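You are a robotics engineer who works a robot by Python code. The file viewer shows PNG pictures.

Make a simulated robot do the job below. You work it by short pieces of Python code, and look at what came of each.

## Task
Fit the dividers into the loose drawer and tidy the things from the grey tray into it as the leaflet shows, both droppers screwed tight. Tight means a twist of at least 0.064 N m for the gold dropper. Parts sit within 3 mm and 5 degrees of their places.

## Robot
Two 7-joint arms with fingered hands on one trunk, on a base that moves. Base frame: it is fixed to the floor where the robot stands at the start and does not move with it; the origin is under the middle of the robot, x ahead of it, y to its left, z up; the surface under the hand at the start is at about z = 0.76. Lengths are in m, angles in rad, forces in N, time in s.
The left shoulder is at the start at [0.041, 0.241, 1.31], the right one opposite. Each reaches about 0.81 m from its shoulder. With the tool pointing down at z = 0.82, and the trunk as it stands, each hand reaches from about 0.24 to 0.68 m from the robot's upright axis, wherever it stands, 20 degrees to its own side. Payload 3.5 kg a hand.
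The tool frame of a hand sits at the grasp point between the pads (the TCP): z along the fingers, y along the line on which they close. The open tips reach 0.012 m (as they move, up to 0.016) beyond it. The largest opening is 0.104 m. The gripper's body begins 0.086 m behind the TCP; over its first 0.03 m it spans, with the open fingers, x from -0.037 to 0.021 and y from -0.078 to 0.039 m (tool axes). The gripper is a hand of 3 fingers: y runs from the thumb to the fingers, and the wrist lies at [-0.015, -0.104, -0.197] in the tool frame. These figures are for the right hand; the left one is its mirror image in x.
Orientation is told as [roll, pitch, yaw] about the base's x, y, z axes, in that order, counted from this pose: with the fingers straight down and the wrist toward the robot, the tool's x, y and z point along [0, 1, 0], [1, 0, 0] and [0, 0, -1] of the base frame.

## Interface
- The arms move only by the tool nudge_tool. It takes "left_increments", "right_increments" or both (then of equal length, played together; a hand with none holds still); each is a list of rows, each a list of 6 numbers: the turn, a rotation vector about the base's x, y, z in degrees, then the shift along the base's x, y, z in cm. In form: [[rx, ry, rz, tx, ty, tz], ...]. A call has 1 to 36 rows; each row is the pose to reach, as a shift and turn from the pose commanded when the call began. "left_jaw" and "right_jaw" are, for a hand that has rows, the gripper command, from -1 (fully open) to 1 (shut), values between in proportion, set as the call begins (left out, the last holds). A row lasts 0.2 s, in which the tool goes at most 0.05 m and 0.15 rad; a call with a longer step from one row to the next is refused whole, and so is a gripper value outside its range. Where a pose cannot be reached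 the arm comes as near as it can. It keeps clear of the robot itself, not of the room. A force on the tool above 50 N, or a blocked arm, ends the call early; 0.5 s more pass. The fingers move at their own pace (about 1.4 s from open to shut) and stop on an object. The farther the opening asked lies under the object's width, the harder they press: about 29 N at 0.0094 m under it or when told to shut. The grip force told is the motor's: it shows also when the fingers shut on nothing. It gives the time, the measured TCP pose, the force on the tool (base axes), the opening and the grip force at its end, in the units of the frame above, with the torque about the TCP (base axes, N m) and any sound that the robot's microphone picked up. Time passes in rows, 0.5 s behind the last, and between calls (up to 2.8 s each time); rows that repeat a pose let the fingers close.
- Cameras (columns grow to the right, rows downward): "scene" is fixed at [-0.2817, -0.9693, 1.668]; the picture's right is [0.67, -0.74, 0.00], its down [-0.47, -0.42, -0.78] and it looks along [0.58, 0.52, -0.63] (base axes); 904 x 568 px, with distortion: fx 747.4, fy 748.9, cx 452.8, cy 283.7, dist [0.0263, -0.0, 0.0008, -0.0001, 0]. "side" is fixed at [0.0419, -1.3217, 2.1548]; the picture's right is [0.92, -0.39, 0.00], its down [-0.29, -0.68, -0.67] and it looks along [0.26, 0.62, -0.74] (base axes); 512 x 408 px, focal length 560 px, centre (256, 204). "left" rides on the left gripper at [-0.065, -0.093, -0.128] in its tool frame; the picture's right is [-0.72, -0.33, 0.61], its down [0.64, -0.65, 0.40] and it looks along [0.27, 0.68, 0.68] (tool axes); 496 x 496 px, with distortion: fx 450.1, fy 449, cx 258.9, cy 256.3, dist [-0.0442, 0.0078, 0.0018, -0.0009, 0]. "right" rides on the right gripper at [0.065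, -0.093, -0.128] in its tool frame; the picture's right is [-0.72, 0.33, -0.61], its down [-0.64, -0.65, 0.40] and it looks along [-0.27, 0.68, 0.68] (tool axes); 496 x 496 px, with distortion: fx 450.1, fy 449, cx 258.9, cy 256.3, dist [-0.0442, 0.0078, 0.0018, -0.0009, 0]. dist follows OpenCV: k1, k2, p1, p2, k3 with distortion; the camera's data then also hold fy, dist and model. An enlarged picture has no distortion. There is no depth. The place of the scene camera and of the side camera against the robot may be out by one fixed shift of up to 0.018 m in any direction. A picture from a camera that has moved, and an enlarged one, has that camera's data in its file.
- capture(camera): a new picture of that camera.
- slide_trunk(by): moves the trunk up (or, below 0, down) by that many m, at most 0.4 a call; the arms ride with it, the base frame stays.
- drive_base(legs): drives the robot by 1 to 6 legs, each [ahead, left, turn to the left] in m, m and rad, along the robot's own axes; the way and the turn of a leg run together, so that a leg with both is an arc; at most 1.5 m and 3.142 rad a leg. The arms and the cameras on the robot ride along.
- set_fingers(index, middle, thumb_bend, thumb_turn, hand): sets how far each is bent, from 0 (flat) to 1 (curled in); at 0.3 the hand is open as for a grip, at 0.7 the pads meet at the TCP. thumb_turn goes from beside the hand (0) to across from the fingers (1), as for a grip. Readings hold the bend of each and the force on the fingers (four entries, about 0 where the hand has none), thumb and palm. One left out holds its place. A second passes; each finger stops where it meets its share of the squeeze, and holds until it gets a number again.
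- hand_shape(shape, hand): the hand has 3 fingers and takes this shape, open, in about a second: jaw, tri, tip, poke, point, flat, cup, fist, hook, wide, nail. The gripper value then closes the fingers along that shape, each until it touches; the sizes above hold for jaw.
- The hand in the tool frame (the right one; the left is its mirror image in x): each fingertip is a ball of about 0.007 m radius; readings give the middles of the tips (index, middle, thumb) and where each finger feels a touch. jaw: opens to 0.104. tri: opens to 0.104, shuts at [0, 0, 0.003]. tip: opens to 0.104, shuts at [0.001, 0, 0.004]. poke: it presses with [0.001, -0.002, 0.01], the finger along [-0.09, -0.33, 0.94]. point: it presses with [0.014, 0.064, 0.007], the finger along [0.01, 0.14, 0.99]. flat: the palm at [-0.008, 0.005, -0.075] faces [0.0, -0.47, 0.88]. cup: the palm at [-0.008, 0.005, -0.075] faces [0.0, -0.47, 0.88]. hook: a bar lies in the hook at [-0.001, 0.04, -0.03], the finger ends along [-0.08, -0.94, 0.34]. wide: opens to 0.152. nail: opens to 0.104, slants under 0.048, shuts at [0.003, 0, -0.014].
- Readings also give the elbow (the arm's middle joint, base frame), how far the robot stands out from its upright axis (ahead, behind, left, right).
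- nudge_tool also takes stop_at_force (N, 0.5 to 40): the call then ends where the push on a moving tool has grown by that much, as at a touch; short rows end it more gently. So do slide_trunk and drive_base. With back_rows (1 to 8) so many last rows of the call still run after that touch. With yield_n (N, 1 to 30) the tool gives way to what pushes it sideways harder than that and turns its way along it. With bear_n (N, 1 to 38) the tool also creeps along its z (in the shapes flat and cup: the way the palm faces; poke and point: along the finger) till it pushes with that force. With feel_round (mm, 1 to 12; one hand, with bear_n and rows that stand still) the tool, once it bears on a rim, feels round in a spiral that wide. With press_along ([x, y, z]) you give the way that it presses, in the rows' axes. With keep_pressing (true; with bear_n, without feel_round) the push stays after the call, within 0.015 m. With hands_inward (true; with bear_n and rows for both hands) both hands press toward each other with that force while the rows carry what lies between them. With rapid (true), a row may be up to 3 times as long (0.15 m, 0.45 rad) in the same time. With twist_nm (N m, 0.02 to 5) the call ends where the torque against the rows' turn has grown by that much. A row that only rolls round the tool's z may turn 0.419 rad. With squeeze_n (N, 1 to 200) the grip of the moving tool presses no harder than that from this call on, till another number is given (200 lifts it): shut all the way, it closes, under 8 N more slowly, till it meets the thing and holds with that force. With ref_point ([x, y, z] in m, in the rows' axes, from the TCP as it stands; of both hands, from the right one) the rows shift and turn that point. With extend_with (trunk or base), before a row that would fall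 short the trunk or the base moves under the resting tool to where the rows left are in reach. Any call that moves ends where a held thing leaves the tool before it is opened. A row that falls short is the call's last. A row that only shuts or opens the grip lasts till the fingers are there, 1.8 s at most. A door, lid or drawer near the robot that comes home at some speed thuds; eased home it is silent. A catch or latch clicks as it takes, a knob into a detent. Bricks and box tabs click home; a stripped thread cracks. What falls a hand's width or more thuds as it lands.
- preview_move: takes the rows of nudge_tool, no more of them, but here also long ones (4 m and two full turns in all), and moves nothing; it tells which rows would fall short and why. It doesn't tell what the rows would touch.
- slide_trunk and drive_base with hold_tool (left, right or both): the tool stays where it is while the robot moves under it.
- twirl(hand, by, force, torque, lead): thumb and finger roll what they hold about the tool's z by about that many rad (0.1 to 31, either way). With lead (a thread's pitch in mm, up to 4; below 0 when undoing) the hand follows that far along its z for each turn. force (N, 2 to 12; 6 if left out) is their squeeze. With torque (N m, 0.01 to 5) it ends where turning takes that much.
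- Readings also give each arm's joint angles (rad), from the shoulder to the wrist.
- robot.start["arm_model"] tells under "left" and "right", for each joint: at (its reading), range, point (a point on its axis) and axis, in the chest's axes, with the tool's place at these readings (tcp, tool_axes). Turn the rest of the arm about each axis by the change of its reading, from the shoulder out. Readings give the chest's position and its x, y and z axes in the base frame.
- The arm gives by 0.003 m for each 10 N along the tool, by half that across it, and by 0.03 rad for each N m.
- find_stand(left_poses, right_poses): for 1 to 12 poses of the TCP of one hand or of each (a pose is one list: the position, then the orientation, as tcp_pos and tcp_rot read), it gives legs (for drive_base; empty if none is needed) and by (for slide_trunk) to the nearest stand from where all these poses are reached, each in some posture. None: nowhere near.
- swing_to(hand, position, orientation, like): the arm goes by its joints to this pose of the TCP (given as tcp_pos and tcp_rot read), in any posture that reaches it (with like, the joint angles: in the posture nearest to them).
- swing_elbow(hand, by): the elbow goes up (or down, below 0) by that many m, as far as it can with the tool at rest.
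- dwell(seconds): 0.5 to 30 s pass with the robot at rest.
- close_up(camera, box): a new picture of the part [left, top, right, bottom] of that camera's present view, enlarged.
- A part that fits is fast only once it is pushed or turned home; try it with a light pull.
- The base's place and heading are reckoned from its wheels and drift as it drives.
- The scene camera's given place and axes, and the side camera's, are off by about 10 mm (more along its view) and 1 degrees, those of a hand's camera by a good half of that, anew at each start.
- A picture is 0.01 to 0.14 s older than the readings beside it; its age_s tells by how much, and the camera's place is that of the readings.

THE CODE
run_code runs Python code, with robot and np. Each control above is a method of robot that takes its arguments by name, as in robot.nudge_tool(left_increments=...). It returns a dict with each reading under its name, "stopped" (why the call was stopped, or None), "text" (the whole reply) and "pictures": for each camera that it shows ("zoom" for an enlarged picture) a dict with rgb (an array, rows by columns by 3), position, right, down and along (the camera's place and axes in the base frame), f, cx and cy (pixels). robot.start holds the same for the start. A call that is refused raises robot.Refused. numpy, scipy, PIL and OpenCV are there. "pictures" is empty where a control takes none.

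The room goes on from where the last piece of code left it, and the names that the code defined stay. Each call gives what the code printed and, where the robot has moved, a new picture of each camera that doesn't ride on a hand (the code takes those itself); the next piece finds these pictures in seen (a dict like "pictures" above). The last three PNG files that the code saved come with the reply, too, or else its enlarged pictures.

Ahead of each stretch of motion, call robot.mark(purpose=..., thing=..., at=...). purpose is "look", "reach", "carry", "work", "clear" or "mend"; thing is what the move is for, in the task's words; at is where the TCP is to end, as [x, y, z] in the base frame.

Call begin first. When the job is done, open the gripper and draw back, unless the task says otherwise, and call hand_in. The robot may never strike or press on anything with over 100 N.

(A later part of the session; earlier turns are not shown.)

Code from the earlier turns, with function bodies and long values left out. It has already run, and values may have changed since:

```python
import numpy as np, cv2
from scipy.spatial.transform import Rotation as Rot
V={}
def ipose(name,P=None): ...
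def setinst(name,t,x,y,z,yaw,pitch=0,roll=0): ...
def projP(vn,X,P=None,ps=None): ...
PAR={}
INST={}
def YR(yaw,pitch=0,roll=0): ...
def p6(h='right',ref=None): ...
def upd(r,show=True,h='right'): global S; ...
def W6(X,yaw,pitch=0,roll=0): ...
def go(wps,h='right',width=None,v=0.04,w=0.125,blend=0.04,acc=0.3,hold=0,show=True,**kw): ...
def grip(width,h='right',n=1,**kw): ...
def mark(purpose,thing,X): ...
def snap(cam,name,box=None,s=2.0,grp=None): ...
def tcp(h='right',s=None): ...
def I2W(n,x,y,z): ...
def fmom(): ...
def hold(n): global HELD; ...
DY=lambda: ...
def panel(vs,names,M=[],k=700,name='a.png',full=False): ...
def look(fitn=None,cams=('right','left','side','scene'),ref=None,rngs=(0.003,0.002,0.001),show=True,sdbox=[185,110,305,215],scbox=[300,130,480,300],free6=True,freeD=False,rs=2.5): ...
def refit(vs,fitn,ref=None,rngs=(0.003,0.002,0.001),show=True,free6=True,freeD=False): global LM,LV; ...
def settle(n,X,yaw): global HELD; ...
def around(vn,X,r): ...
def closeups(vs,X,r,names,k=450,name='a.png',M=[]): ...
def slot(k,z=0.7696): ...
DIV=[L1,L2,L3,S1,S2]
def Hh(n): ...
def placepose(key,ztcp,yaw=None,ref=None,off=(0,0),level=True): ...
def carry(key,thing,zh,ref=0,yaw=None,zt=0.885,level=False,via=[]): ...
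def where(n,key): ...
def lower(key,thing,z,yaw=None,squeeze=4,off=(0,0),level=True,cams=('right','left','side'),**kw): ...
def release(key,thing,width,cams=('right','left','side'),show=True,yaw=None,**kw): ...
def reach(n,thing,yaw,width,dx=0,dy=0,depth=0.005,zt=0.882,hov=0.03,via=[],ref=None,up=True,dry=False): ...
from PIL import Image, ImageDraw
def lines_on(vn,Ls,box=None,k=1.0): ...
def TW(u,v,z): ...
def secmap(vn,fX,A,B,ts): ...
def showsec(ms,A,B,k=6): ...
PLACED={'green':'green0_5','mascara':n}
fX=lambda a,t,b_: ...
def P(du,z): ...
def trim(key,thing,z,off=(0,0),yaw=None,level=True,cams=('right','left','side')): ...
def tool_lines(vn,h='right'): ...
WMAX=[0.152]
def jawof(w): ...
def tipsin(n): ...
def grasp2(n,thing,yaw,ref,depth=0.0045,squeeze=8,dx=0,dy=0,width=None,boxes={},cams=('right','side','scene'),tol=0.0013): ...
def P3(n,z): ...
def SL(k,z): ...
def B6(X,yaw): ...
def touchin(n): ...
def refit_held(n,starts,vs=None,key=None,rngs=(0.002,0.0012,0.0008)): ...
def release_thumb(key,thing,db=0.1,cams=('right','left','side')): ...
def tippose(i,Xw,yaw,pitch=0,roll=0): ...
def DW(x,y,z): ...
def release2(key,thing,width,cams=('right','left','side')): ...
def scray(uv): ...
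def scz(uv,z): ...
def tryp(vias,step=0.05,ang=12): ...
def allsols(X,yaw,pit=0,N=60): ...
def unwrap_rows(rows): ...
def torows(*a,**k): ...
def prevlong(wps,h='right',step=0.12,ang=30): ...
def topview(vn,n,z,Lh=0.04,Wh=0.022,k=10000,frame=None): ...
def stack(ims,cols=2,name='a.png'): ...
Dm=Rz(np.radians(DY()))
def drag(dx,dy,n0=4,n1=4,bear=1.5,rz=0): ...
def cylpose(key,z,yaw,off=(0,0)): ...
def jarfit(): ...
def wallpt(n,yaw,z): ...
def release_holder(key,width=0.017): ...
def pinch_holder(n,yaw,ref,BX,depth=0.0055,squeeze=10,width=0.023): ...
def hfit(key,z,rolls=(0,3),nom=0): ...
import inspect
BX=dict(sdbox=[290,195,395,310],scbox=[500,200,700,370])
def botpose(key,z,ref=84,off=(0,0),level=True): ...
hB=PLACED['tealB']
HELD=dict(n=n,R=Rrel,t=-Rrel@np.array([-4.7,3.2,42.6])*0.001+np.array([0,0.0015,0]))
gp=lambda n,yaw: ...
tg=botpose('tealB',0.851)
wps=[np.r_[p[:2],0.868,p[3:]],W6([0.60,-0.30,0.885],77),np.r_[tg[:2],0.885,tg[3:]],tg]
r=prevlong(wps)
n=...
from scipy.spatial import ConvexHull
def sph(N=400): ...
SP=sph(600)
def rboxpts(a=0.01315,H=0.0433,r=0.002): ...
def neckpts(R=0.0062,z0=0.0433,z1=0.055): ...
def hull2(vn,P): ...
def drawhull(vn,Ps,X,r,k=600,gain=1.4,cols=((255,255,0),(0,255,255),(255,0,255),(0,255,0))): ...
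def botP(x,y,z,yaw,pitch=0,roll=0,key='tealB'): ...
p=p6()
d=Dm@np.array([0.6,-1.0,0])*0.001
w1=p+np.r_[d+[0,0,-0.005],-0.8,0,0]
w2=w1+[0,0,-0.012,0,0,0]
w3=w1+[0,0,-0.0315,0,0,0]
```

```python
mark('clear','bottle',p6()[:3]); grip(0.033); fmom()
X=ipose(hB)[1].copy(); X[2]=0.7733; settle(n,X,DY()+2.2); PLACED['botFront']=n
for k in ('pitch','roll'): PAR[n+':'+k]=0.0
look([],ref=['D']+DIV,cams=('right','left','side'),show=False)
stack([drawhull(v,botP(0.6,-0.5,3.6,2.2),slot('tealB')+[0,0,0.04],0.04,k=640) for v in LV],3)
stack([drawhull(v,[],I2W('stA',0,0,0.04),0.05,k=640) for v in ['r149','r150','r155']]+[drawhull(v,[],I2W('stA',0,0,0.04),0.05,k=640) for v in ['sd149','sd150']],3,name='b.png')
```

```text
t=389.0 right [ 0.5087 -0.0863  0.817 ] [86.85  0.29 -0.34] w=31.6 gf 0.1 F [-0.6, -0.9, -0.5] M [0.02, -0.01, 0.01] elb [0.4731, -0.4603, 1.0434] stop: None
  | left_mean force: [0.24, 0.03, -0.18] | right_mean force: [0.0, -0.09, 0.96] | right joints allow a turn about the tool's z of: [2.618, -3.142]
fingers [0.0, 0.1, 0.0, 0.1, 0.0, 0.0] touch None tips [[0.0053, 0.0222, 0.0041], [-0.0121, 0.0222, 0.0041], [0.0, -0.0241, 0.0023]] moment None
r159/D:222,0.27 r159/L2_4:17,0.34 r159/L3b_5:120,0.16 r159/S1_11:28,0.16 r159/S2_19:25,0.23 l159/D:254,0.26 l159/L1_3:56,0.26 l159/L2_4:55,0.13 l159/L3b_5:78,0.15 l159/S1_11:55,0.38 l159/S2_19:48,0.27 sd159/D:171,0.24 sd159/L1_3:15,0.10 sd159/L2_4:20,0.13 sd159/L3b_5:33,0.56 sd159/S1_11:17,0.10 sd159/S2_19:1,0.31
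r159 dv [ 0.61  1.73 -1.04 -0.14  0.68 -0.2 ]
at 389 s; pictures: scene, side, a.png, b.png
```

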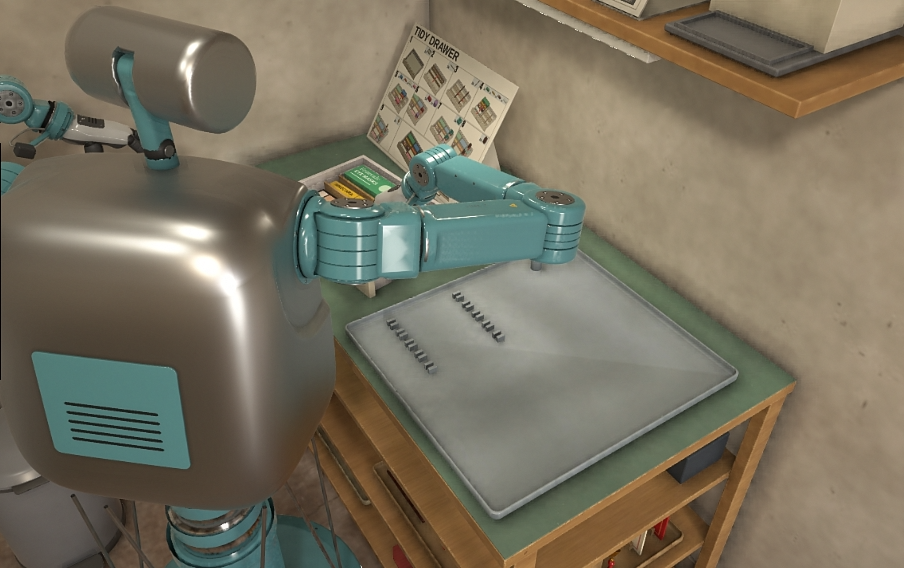

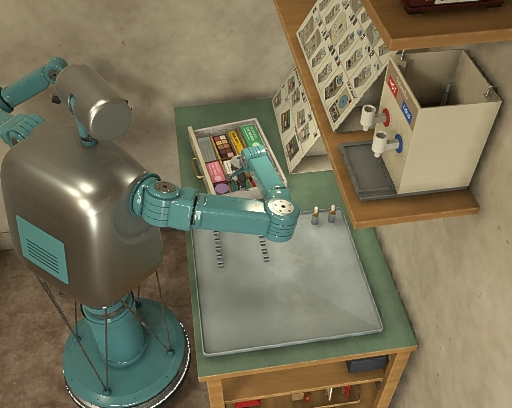

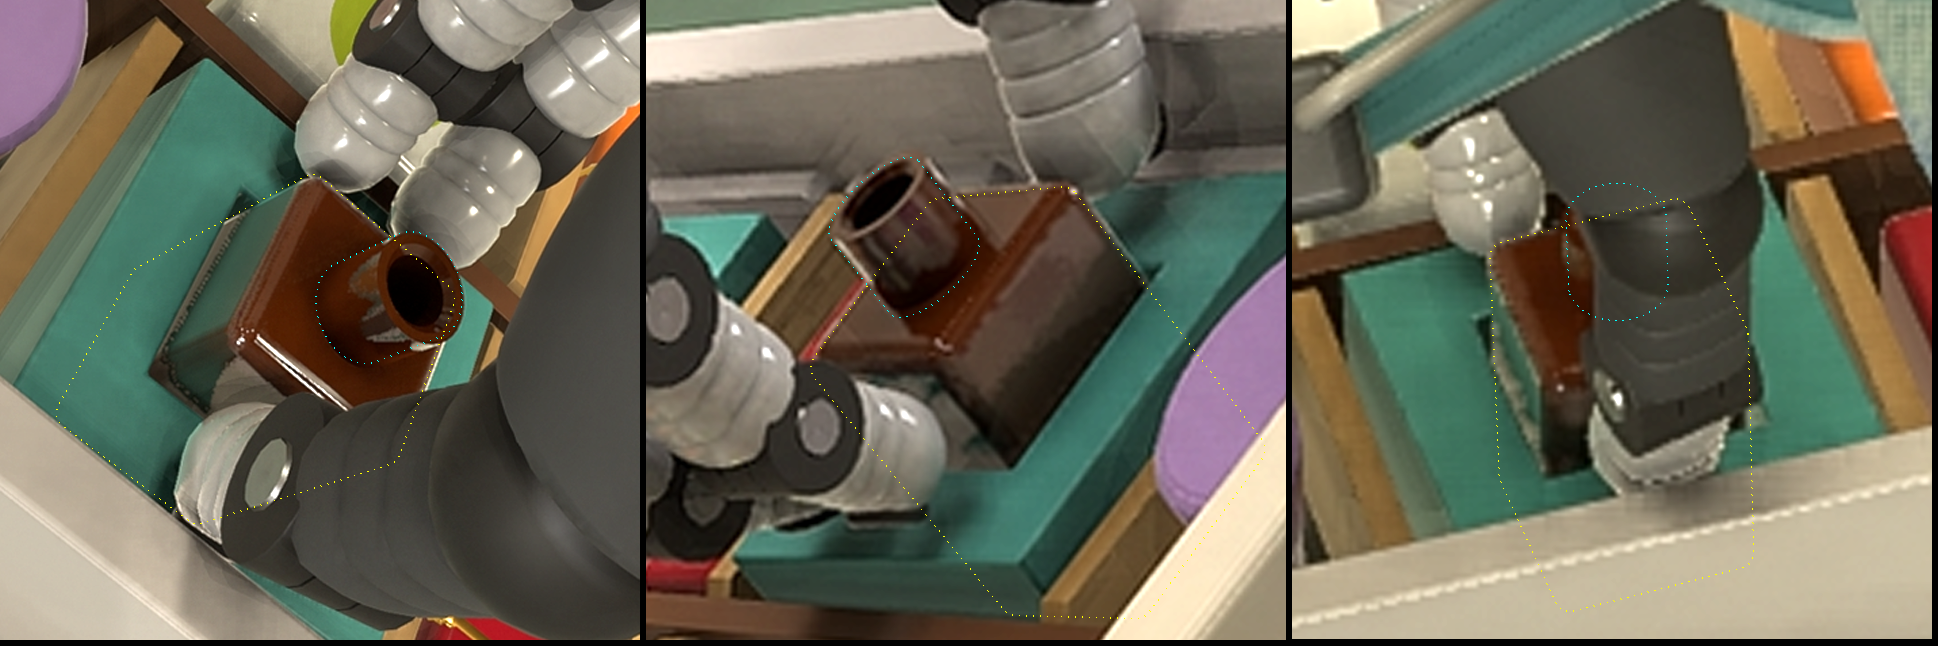

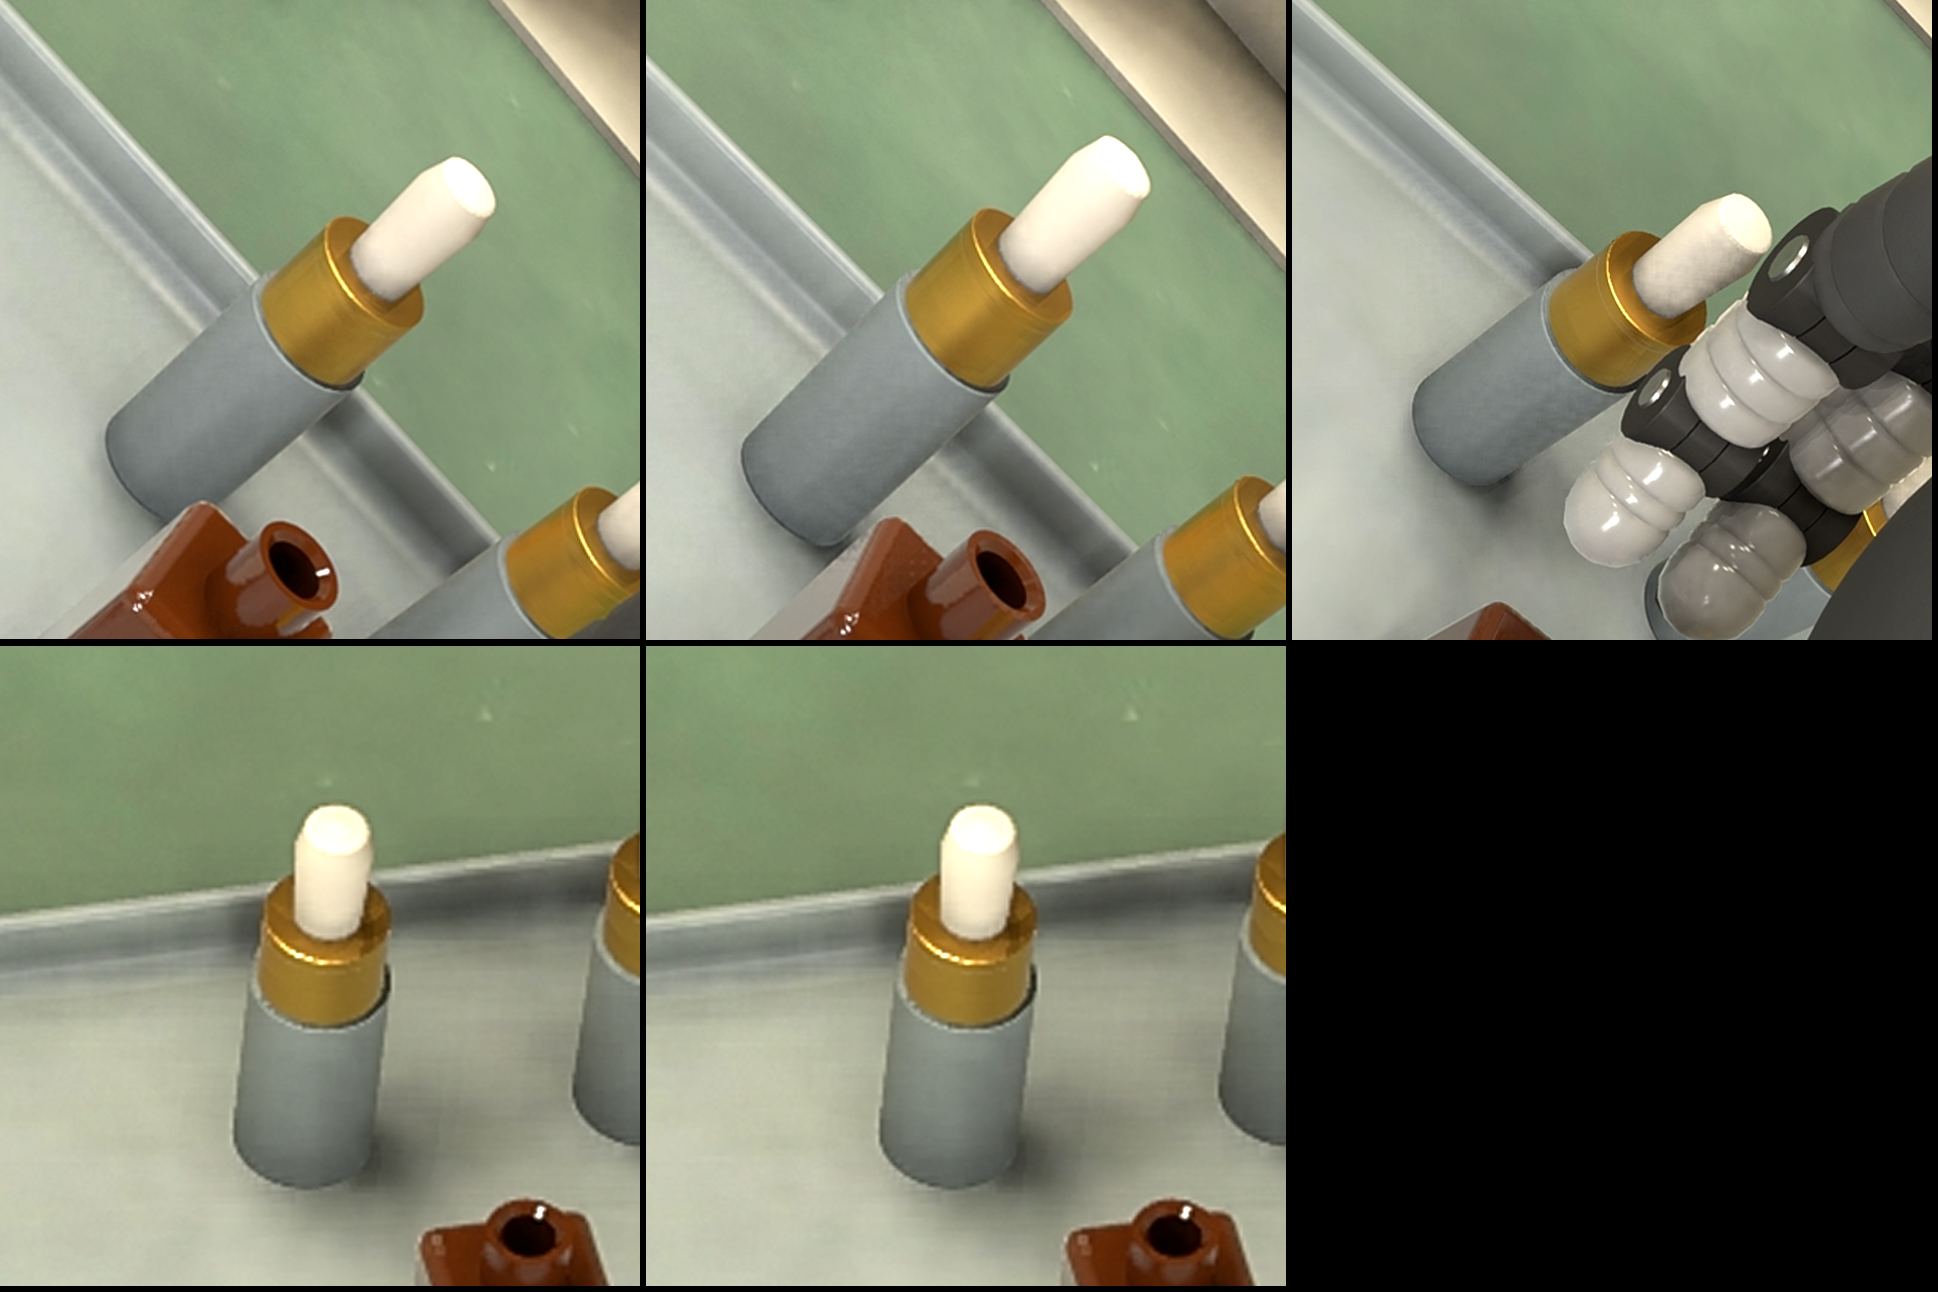

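```python
def cylP(X,R,z0,z1,Rm=np.eye(3),R1=None):
    t=np.linspace(0,2*np.pi,72,endpoint=False); c=np.c_[np.cos(t),np.sin(t)]; R1=R1 or R
    return np.r_[np.c_[R*c,np.full(72,z0)],np.c_[R1*c,np.full(72,z1)]]@Rm.T+X
def dropP(X,Hs=0.0365,Hc=0.0145,Hb=0.0355,Rc=0.0098):
    return [cylP(X,0.011,0,Hs),cylP(X,Rc,Hs,Hs+Hc),cylP(X,0.0056,Hs+Hc,Hs+Hb-0.004),cylP(X,0.0048,Hs+Hb-0.001,Hs+Hb)]
XA=ipose('stA')[1]; XB=ipose('stB')[1]
stack([drawhull(v,dropP(XA),XA+[0,0,0.04],0.045,k=640,gain=1.0,cols=((255,0,0),(0,0,255),(255,0,255),(0,0,0))) for v in ['r149','r150','sd150']]+[drawhull(v,dropP(XB),XB+[0,0,0.04],0.045,k=640,gain=1.0,cols=((255,0,0),(0,0,255),(255,0,255),(0,0,0))) for v in ['r149','r150','sd150']],3)
```

```text
at 389 s; pictures: a.png
```

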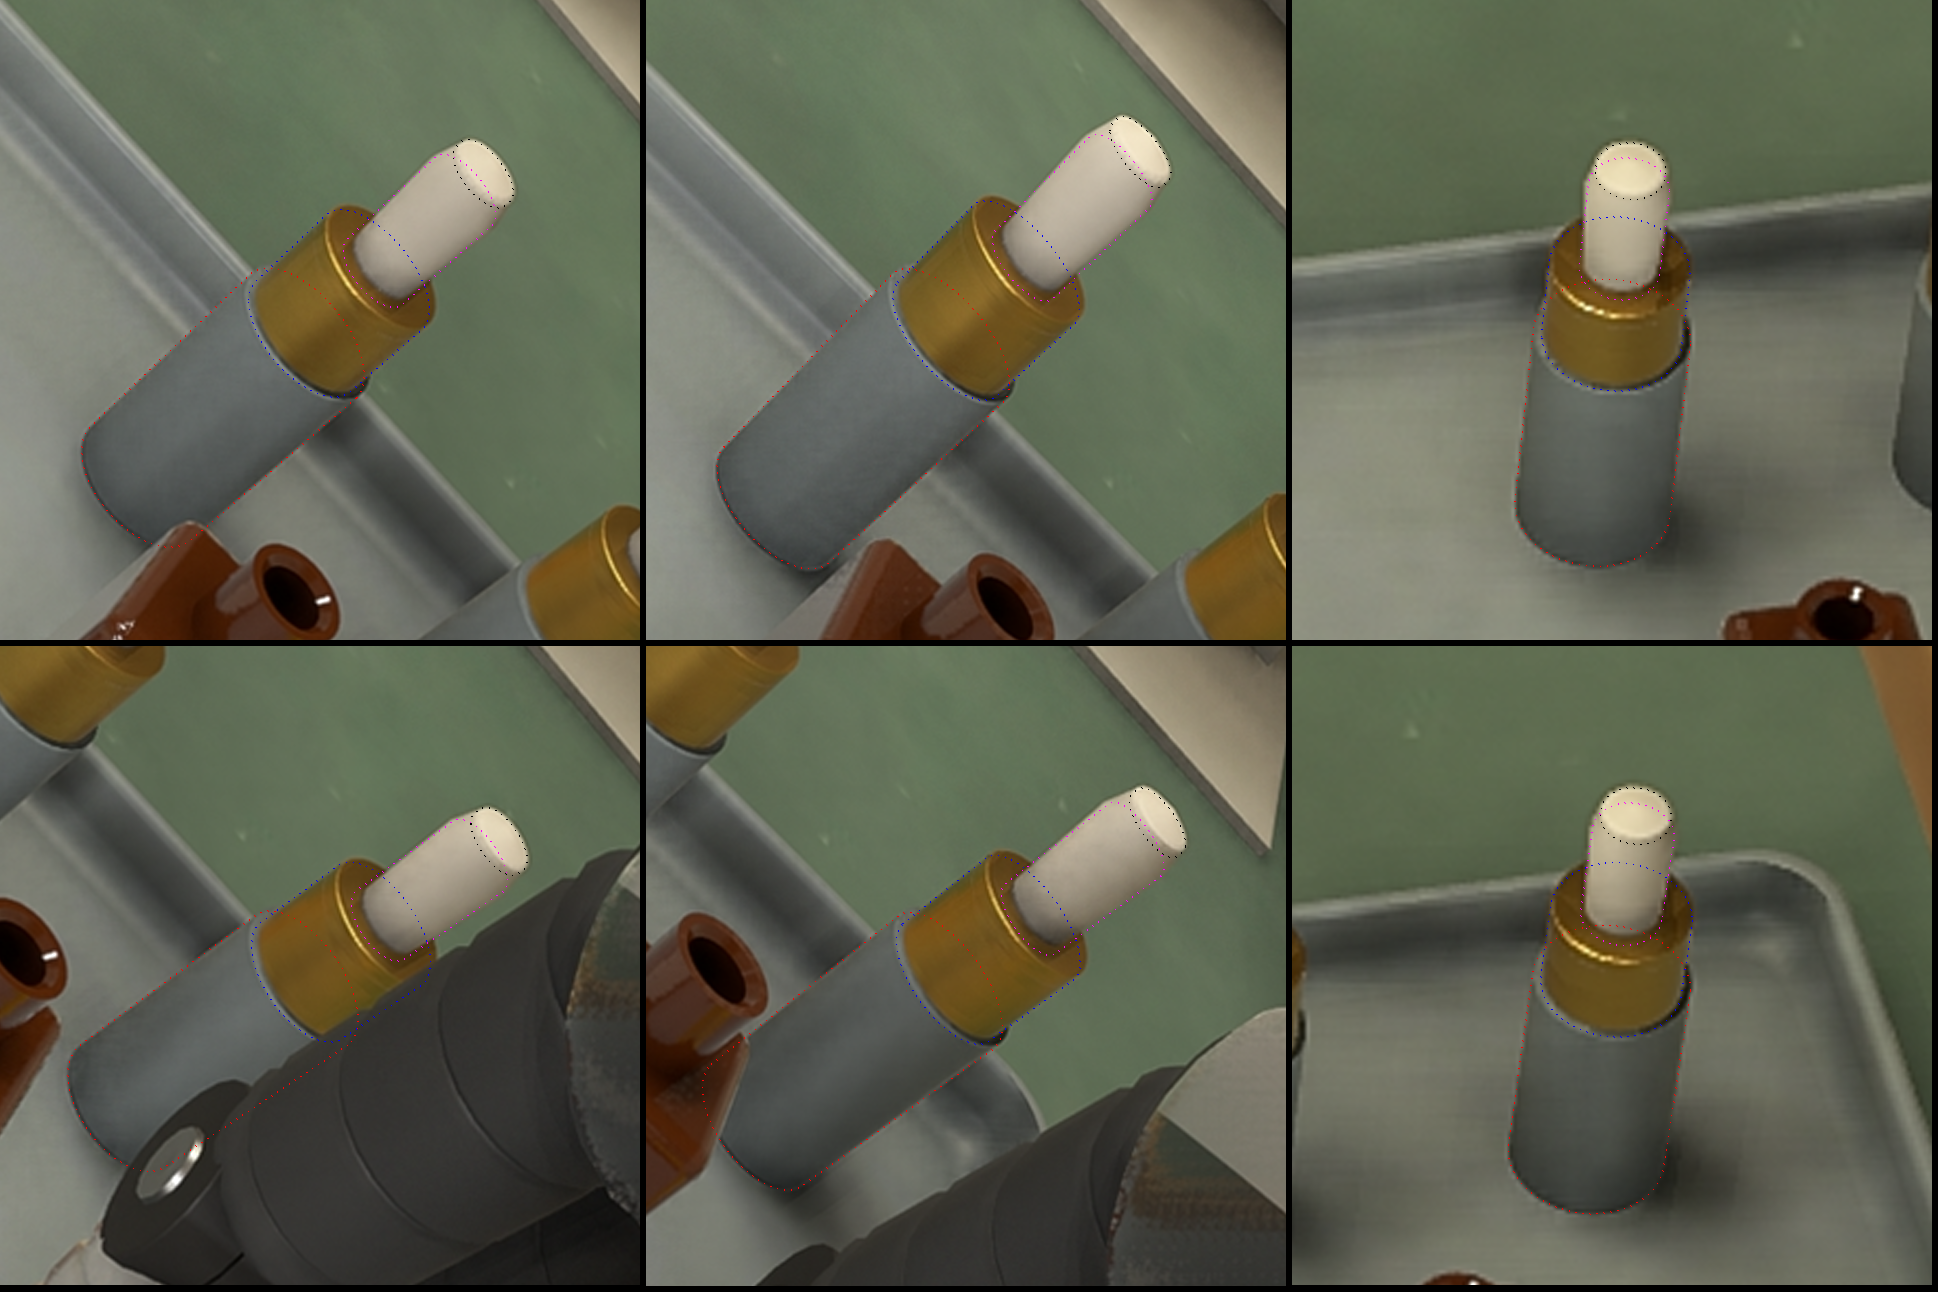

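```python
PAR['stand.H']=0.0372; PAR['dropper.H']=0.0141; PAR['dropper.Hb']=0.0348
for q in ('dropA0','dropB0'): PAR[q+':z']=PAR[q+':z']+(0.7669+0.0372-ipose(q)[1][2])
print([np.round(ipose(q)[1],4) for q in ('dropA0','dropB0')])
p=p6(); yaw=80
hov=W6([XA[0],XA[1],0.868],yaw)
wps=[np.r_[p[:2],0.858,p[3:]],W6([0.60,-0.21,0.876],83),hov]
r=prevlong(wps)
if 'every row' in r['text']:
    mark('reach','dropper',hov)
    go(wps,v=[0.02,0.04,0.04],blend=0.025)
    r=robot.hand_shape(shape='tip',hand='right'); upd(r); WMAX[0]=0.104
    print({k:r[k] for k in r if k.startswith('right') and k not in ('right_joint angles',)})
    look([],ref=['stA','stB','dropA0','dropB0'],cams=('right','side','scene'),free6=False,show=False,**BX)
    panel(LV[:3],['stA','stB','dropA0','dropB0'],[],full=True,k=620)
```

```text
[array([ 0.6791, -0.3047,  0.8041]), array([ 0.7322, -0.3184,  0.8041])]
5 every row is in reach
t=391.9 right [ 0.6801 -0.3045  0.8662] [79.91  0.11  0.06] w=31.6 gf 0.0 F [0.6, 0.2, 0.5] M [-0.04, 0.03, -0.01] elb [0.4277, -0.5341, 1.0833] stop: None
  | right joints allow a turn about the tool's z of: [4.014, -1.222]
t=392.8 right [ 0.6802 -0.3043  0.8664] [79.91  0.11  0.06] w=97.6 gf 0.1 F [-0.6, 0.2, -0.5] M [0.01, 0.0, -0.01] elb [0.4277, -0.5341, 1.0833] stop: None
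{'right_tcp_pos': [0.6802, -0.2999, 0.8664], 'right_tcp_rot': [0.001, 0.002, 1.396], 'right_wrist_force': [-0.6, 0.2, -0.5], 'right_moment': [0.01, 0.0, -0.01], 'right_grip_width': 0.0976, 'right_grasp_force': 0.1, 'right_shape': 'tip', 'right_bend': [0.3, 0.91, 0.35, 0.98], 'right_finger forces': [0.1, 0.0, 0.0, 0.1, 0.0, 0.1], 'right_fingertips': [[-0.0005, 0.0581, 0.0017], [-0.0085, -0.0034, -0.0435], [0.0003, -0.0576, 0.0024]], 'right_elbow': [0.4277, -0.5341, 1.0833]}
r160/stA:16,0.03 r160/stB:1,0.69 r160/dropA0:25,0.08 sd160/stB:4,0.14
r160 dv [ 1.15  1.18  0.45 -1.56  1.46 -0.58]
at 393 s; pictures: scene, side, a.png
```

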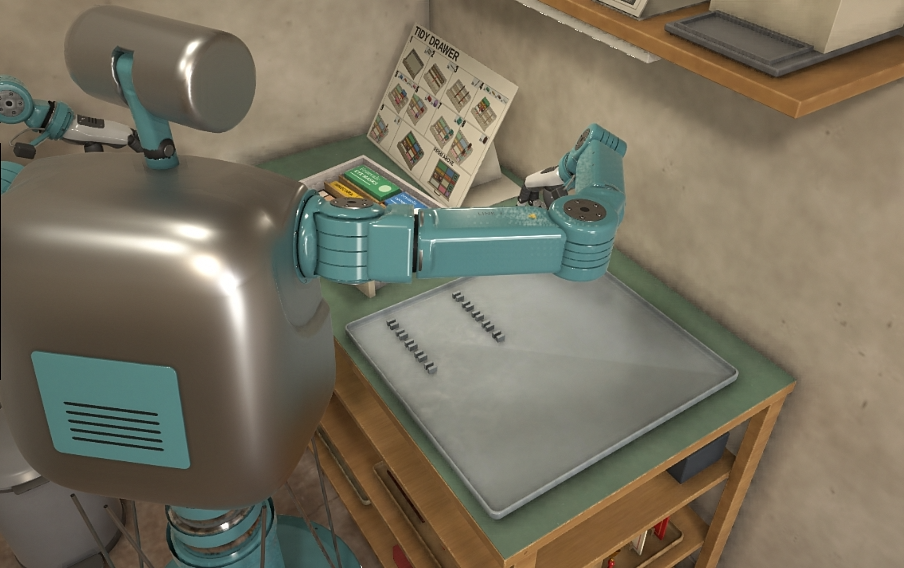

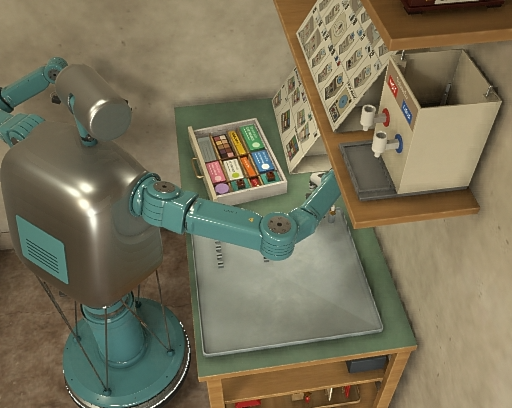

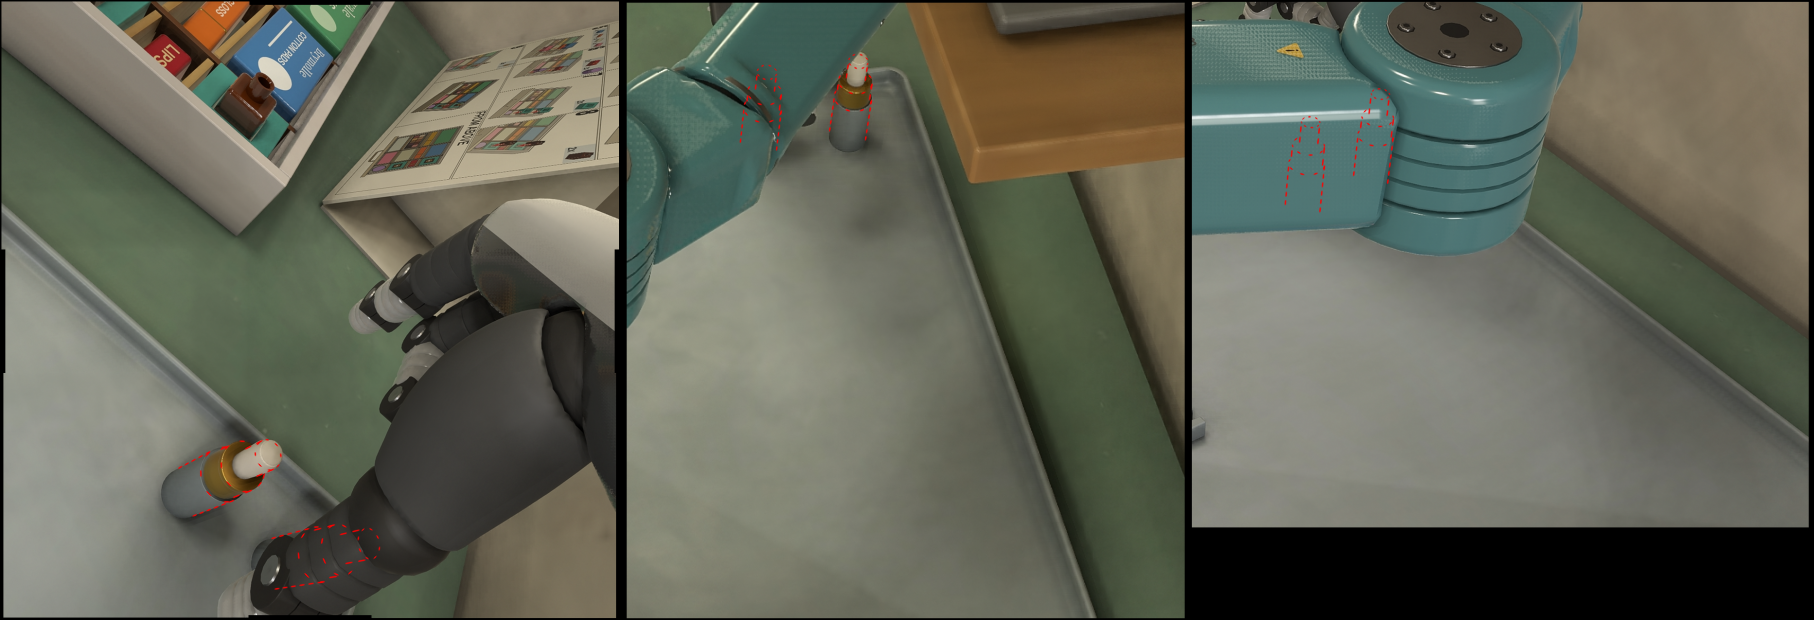

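```python
X,R=tcp()
snap('left','lz1',box=None,s=1) if False else None
c=X+R@[-0.005,0.01,-0.03]
def drawpts(vn,Ps,X,r,k=600,gain=1.6):
    b=around(vn,X,r); rgb=V[vn]['rgb']; s=k/(b[2]-b[0])
    A=np.array([[s,0,-b[0]*s+0.5*s-0.5],[0,s,-b[1]*s+0.5*s-0.5]])
    im=cv2.warpAffine(rgb,A,(k,int((b[3]-b[1])*s)),flags=cv2.INTER_CUBIC); im=Image.fromarray(np.clip(im*gain,0,255).astype(np.uint8)); d=ImageDraw.Draw(im)
    for t,P in Ps:
        x,y=(projP(vn,np.array([P]))@A[:,:2].T+A[:,2])[0]; d.ellipse([x-2,y-2,x+2,y+2],fill=(255,255,0)); d.text((x+4,y-4),t,fill=(0,255,255))
    return im
Ps=[('%d,%d'%(y,z),X+R@np.array([-0.001,y/1000,z/1000])) for y in range(-10,51,10) for z in range(-50,1,10)]
a=drawpts(LV[0],Ps,c,0.045,k=800)
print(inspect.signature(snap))
uv=None
snap('left','l160',box=[300,0,496,250],s=6); 
try:
    print(projP('l160',np.array([c])),V['l160']['rgb'].shape)
    b=drawpts('l160',[('tcp',X),('tip',X+R@[-0.0085,-0.0034,-0.0435]),('bulb',X+R@[0.001,0,-0.0223])],c,0.06,k=800)
    stack([a,b],2)
except Exception as e:
    print(e); stack([a],1)
```

```text
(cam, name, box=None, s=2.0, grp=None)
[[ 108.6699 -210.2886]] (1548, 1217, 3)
at 393 s; pictures: none, as the robot has not moved
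```

```python
a.save('a.png'); print(a.size)
r=robot.capture(camera='left'); Image.fromarray(r['pictures']['left']['rgb']).resize((992,992)).save('b.png')
```

```text
(800, 800)
at 393 s; pictures: a.png, b.png
```

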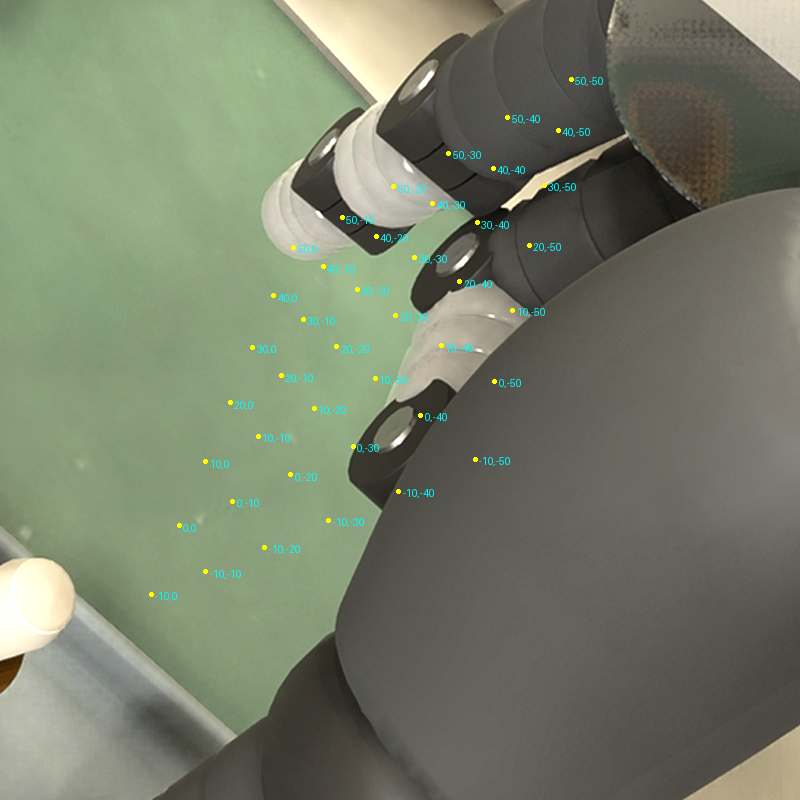

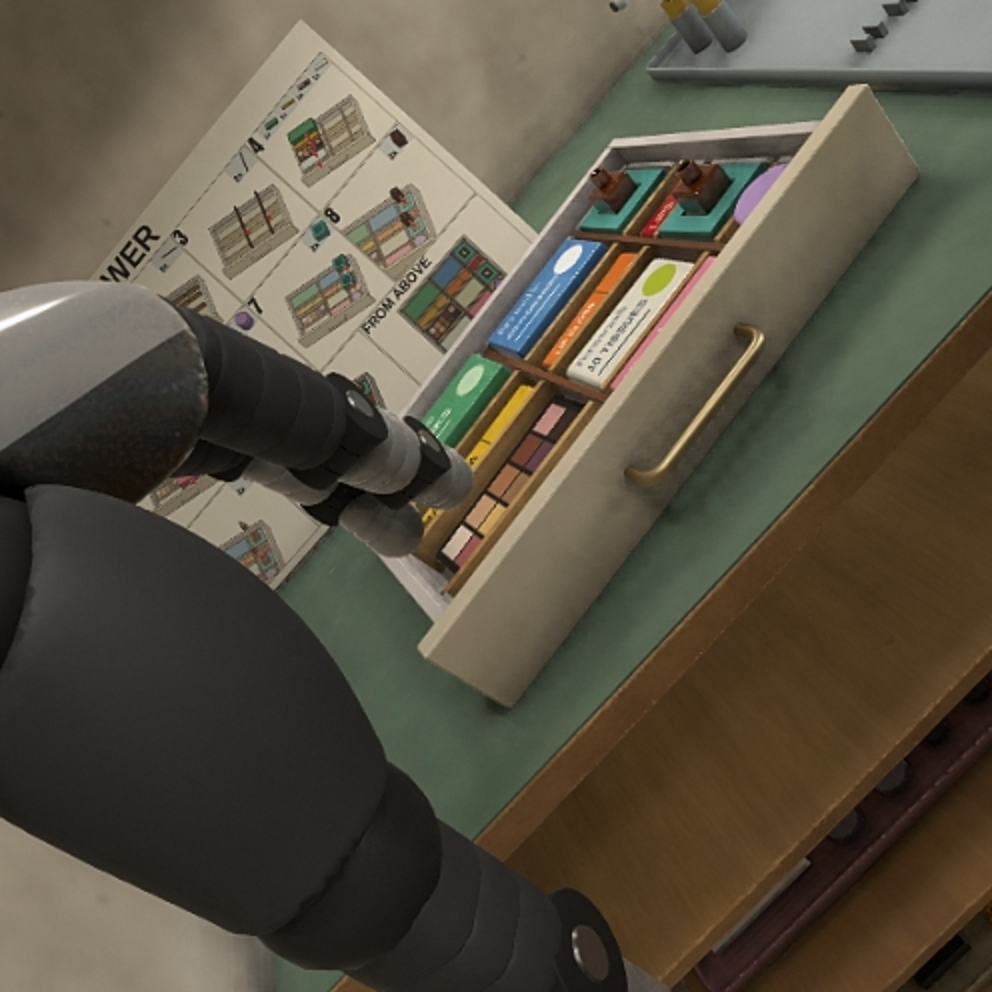

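```python
n='dropA0'
def dg(n,yaw): return ipose(n)[1]+[0,0,0.009+0.004]-YR(yaw)@[0.0005,0,0]
g=dg(n,80); mark('reach','dropper',g); print(g,p6())
go([W6(g+[0,0,0.02],80),W6(g+[0,0,0.002],80)],width=0.032,v=[0.007,0.005],blend=0.002,stop_at_force=2.5); fmom()
look([],ref=['stA','stB','dropA0','dropB0'],cams=('right','side','scene'),free6=False,show=False,**BX)
print('err',np.round((p6()[:3]-g)*1000,1),np.round(tipsin(n),1).tolist())
closeups(LV[:2],I2W(n,0,0,0.005),0.05,['stA','dropA0'],k=700,M=LM)
```

```text
[ 0.6796 -0.3048  0.8171] [ 0.6786 -0.3028  0.8658 79.9391  0.0614  0.1357]
t=395.3 right [ 0.68   -0.3074  0.8197] [79.91  0.17  0.06] w=33.5 gf 0.0 F [-0.3, -0.7, 0.1] M [0.02, 0.0, 0.03] elb [0.4322, -0.5345, 1.073] stop: None
  | right joints allow a turn about the tool's z of: [4.014, -1.047]
fingers [0.1, 0.1, 0.1, 0.0, 0.0, 0.0] touch None tips [[0.0013, 0.0232, 0.0035], [-0.0096, -0.0033, -0.0467], [0.0004, -0.0225, 0.0036]] moment None
r161/stA:8,0.06 r161/stB:6,0.02 r161/dropA0:15,0.12
r161 dv [ 0.51  0.54  0.48 -2.27  1.39 -1.33]
err [-1.8 -1.2  1.3] [[1.4, 21.8, 10.7], [7.6, -6.1, 61.0], [-5.7, -23.4, 10.7]]
at 395 s; pictures: scene, side, a.png
```

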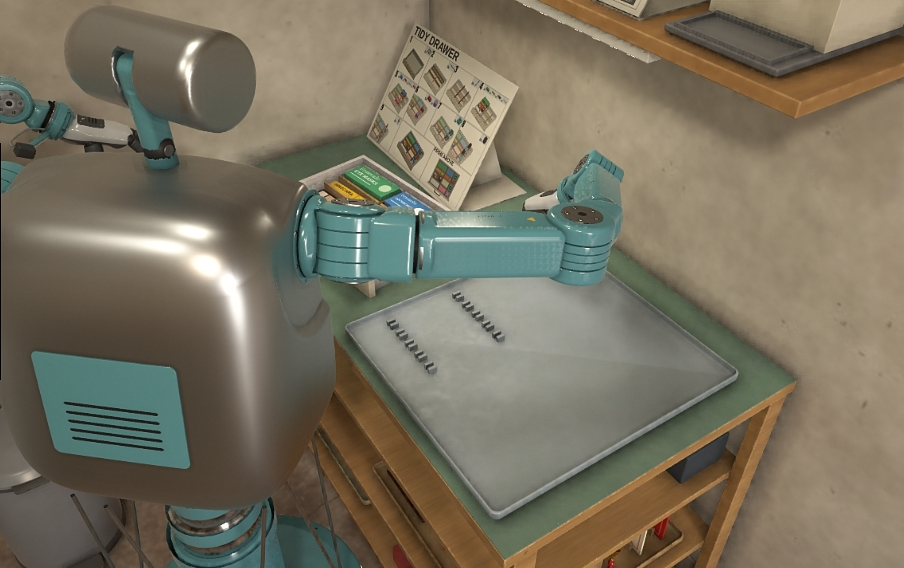

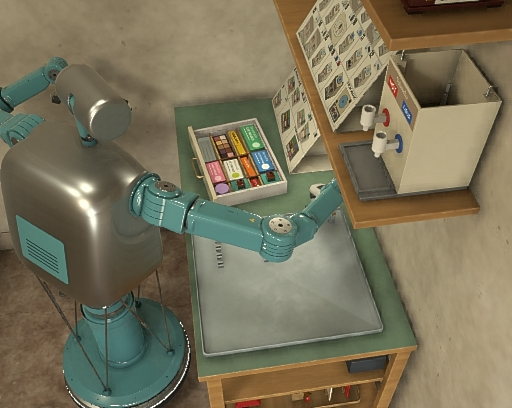

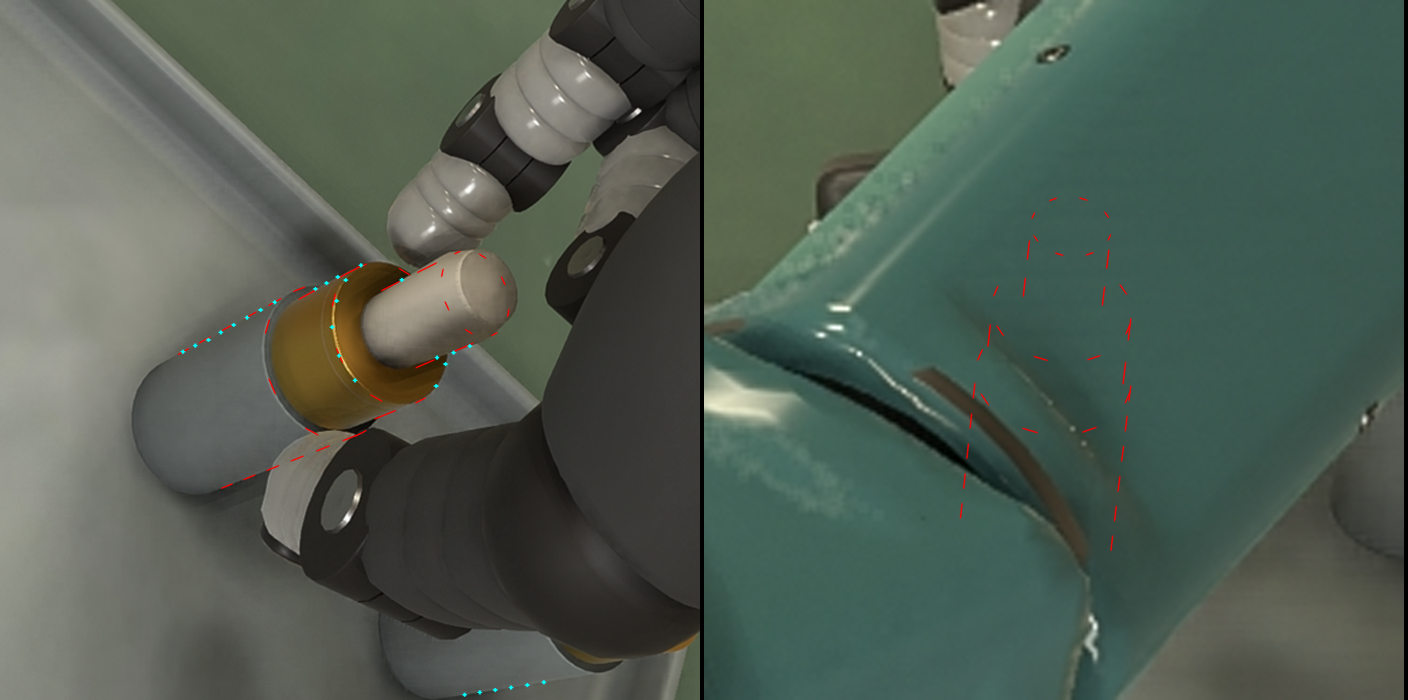

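```python
p=p6()
go([p+[0.0019,0.0009,-0.0015,0,0,0]],v=0.003,stop_at_force=2.5)
look([],ref=['stA','stB','dropA0','dropB0'],cams=('right',),free6=False,show=False,**BX)
t=tipsin(n); print('pinch centre',np.round((t[0]+t[2])/2,1))
if abs((t[0]+t[2])[0]/2)<1.3:
    grip(0.0,squeeze_n=6); fmom()
    look([],ref=['stA','stB','dropB0'],cams=('right',),free6=False,show=False,**BX)
    t=tipsin(n); print('pinch centre',np.round((t[0]+t[2])/2,1))
stack([drawhull(LV[0],dropP(XA,Hs=0.0372,Hc=0.0141,Hb=0.0348),XA+[0,0,0.045],0.04,k=800,gain=1.2,cols=((255,0,0),(0,0,255),(255,0,255),(0,0,0)))],1)
```

```text
t=396.2 right [ 0.6821 -0.3065  0.8193] [79.91  0.17  0.06] w=33.5 gf 0.1 F [0.4, -0.2, 0.2] M [0.0, -0.03, -0.01] elb [0.4321, -0.5298, 1.0692] stop: None
  | right joints allow a turn about the tool's z of: [4.014, -1.047]
r162/stA:9,0.07 r162/stB:7,0.03 r162/dropA0:18,0.10
r162 dv [ 0.77  0.74  0.59 -1.32  1.26 -1.05]
pinch centre [ 0.9 -0.  10.6]
t=397.9 right [ 0.6819 -0.307   0.8191] [79.91  0.17  0.06] w=17.9 gf 5.6 F [0.1, -0.2, -0.1] M [-0.04, -0.01, 0.03] elb [0.4321, -0.5298, 1.0692] stop: None
  | left_mean force: [-0.03, -0.23, 0.25] | right_mean force: [-0.08, -0.02, 0.09] | right_touch: [[0.0006, 0.0096, 0.0026], -, [0.0004, -0.0095, 0.0035]] | right joints allow a turn about the tool's z of: [4.014, -1.047]
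fingers [4.9, 0.0, 0.0, 0.1, 4.7, 0.1] touch [[0.0006, 0.0096, 0.0026], None, [0.0004, -0.0095, 0.0035]] tips [[0.001, 0.0143, 0.0033], [-0.0086, -0.0042, -0.0518], [-0.0001, -0.0157, 0.0013]] moment None
r163/stA:12,0.02 r163/stB:8,0.01
r163 dv [ 0.2   0.21  0.21 -1.28  1.33 -0.  ]
pinch centre [ 1.  -1.5 12.7]
at 398 s; pictures: scene, side, a.png
```

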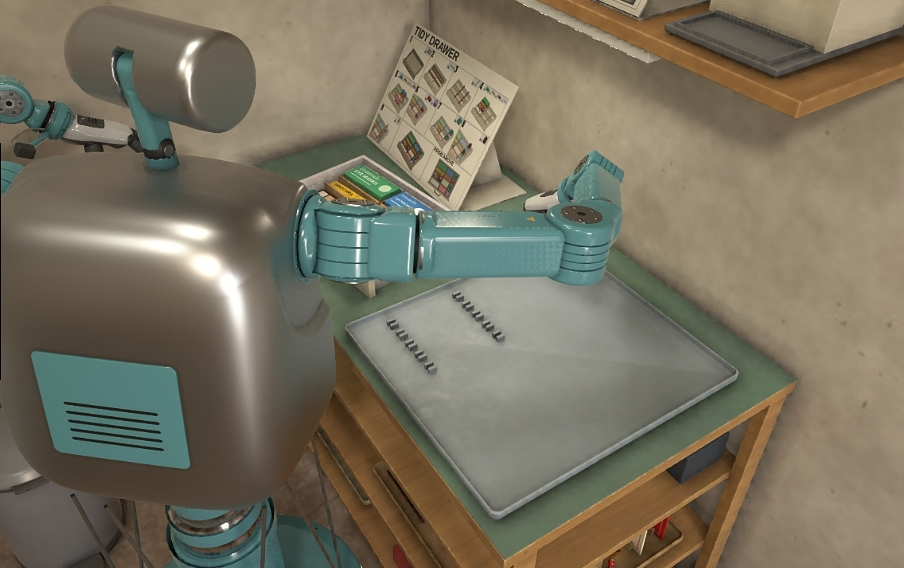

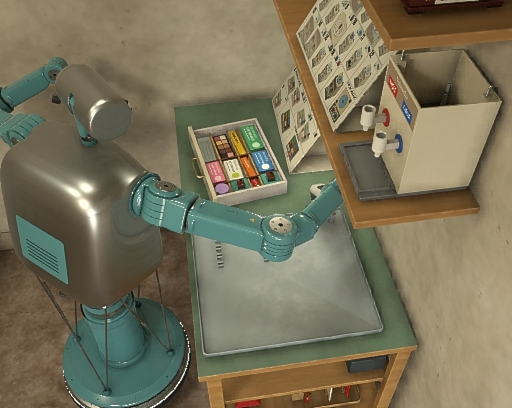

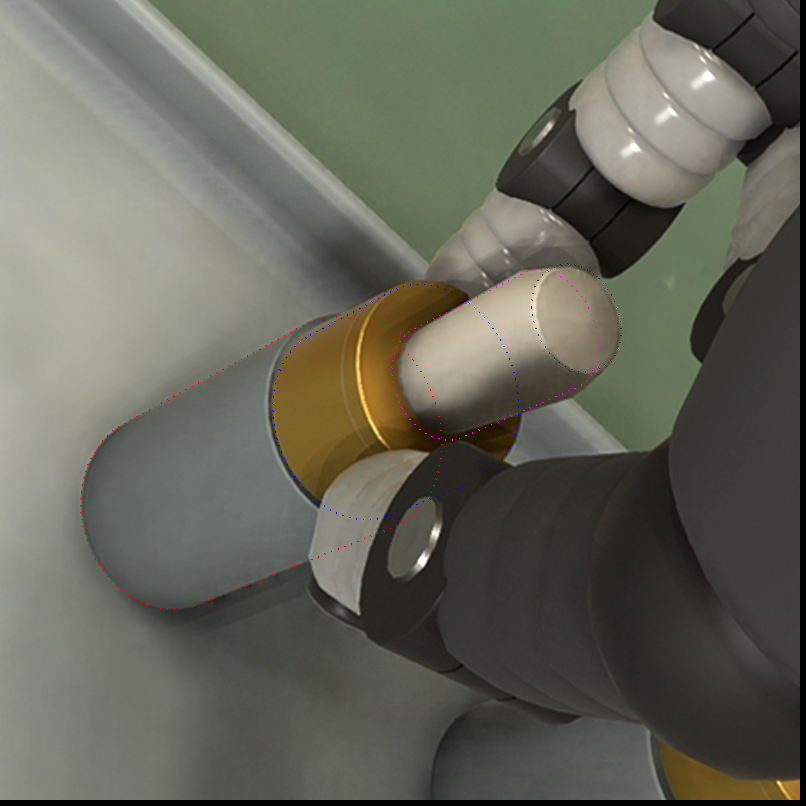

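```python
hold(n); print(HELD['t'])
bB=PLACED['botBack']; N0=slot('tealA')+Dm@[-0.0002,0.0016,0]
p=p6(); tg=W6([N0[0],N0[1],0.888],84); tg[:2]-=(YR(84)@[0.0005,0,0])[:2]
wps=[np.r_[p[:2],0.858,p[3:]],np.r_[p[:2],0.888,p[3:]],tg]
r=prevlong(wps)
if 'every row' in r['text']:
    mark('carry','dropper',tg)
    go(wps,v=[0.008,0.02,0.035],blend=0.02); fmom()
    look(ref=['D']+DIV,cams=('right','left','side'),show=False,free6=False); n=HELD['n']
    X,R=tcp()
    stack([drawhull(v,[],X+[0,0,-0.03],0.055,k=640) for v in LV],3)
```

```text
[0.0017 0.0007 0.015 ]
4 every row is in reach
t=401.4 right [ 0.6186 -0.0945  0.8874] [83.75 -0.34 -0.17] w=17.6 gf 6.1 F [0.1, -0.6, 0.7] M [-0.02, 0.02, 0.01] elb [0.4855, -0.4404, 1.0707] stop: None
  | right_touch: [[0.0018, 0.0089, 0.0036], -, [0.0013, -0.0095, 0.0028]] | right joints allow a turn about the tool's z of: [3.665, -1.571]
fingers [4.7, 0.0, 0.0, 0.0, 4.7, 0.0] touch [[0.0018, 0.0089, 0.0036], None, [0.0013, -0.0095, 0.0028]] tips [[0.001, 0.0143, 0.0033], [-0.0087, -0.0025, -0.0578], [-0.0001, -0.0157, 0.0013]] moment None
r164/D:188,0.23 r164/L1_3:123,0.28 r164/L2_4:90,0.08 r164/L3b_5:80,0.26 r164/S1_11:62,0.20 r164/S2_19:44,0.24 r164/dropA0_1:10,0.21 l164/D:295,0.28 l164/L1_3:67,0.26 l164/L2_4:59,0.14 l164/L3b_5:77,0.17 l164/S1_11:55,0.39 l164/S2_19:48,0.29 l164/dropA0_1:5,0.23 sd164/D:163,0.25 sd164/L1_3:43,0.34 sd164/L2_4:39,0.11 sd164/L3b_5:37,0.54 sd164/S1_11:29,0.10 sd164/S2_19:9,0.25
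r164 dv [ 4.48  0.68 -3.08 -2.51  2.56 -2.41]
at 401 s; pictures: scene, side, a.png
```

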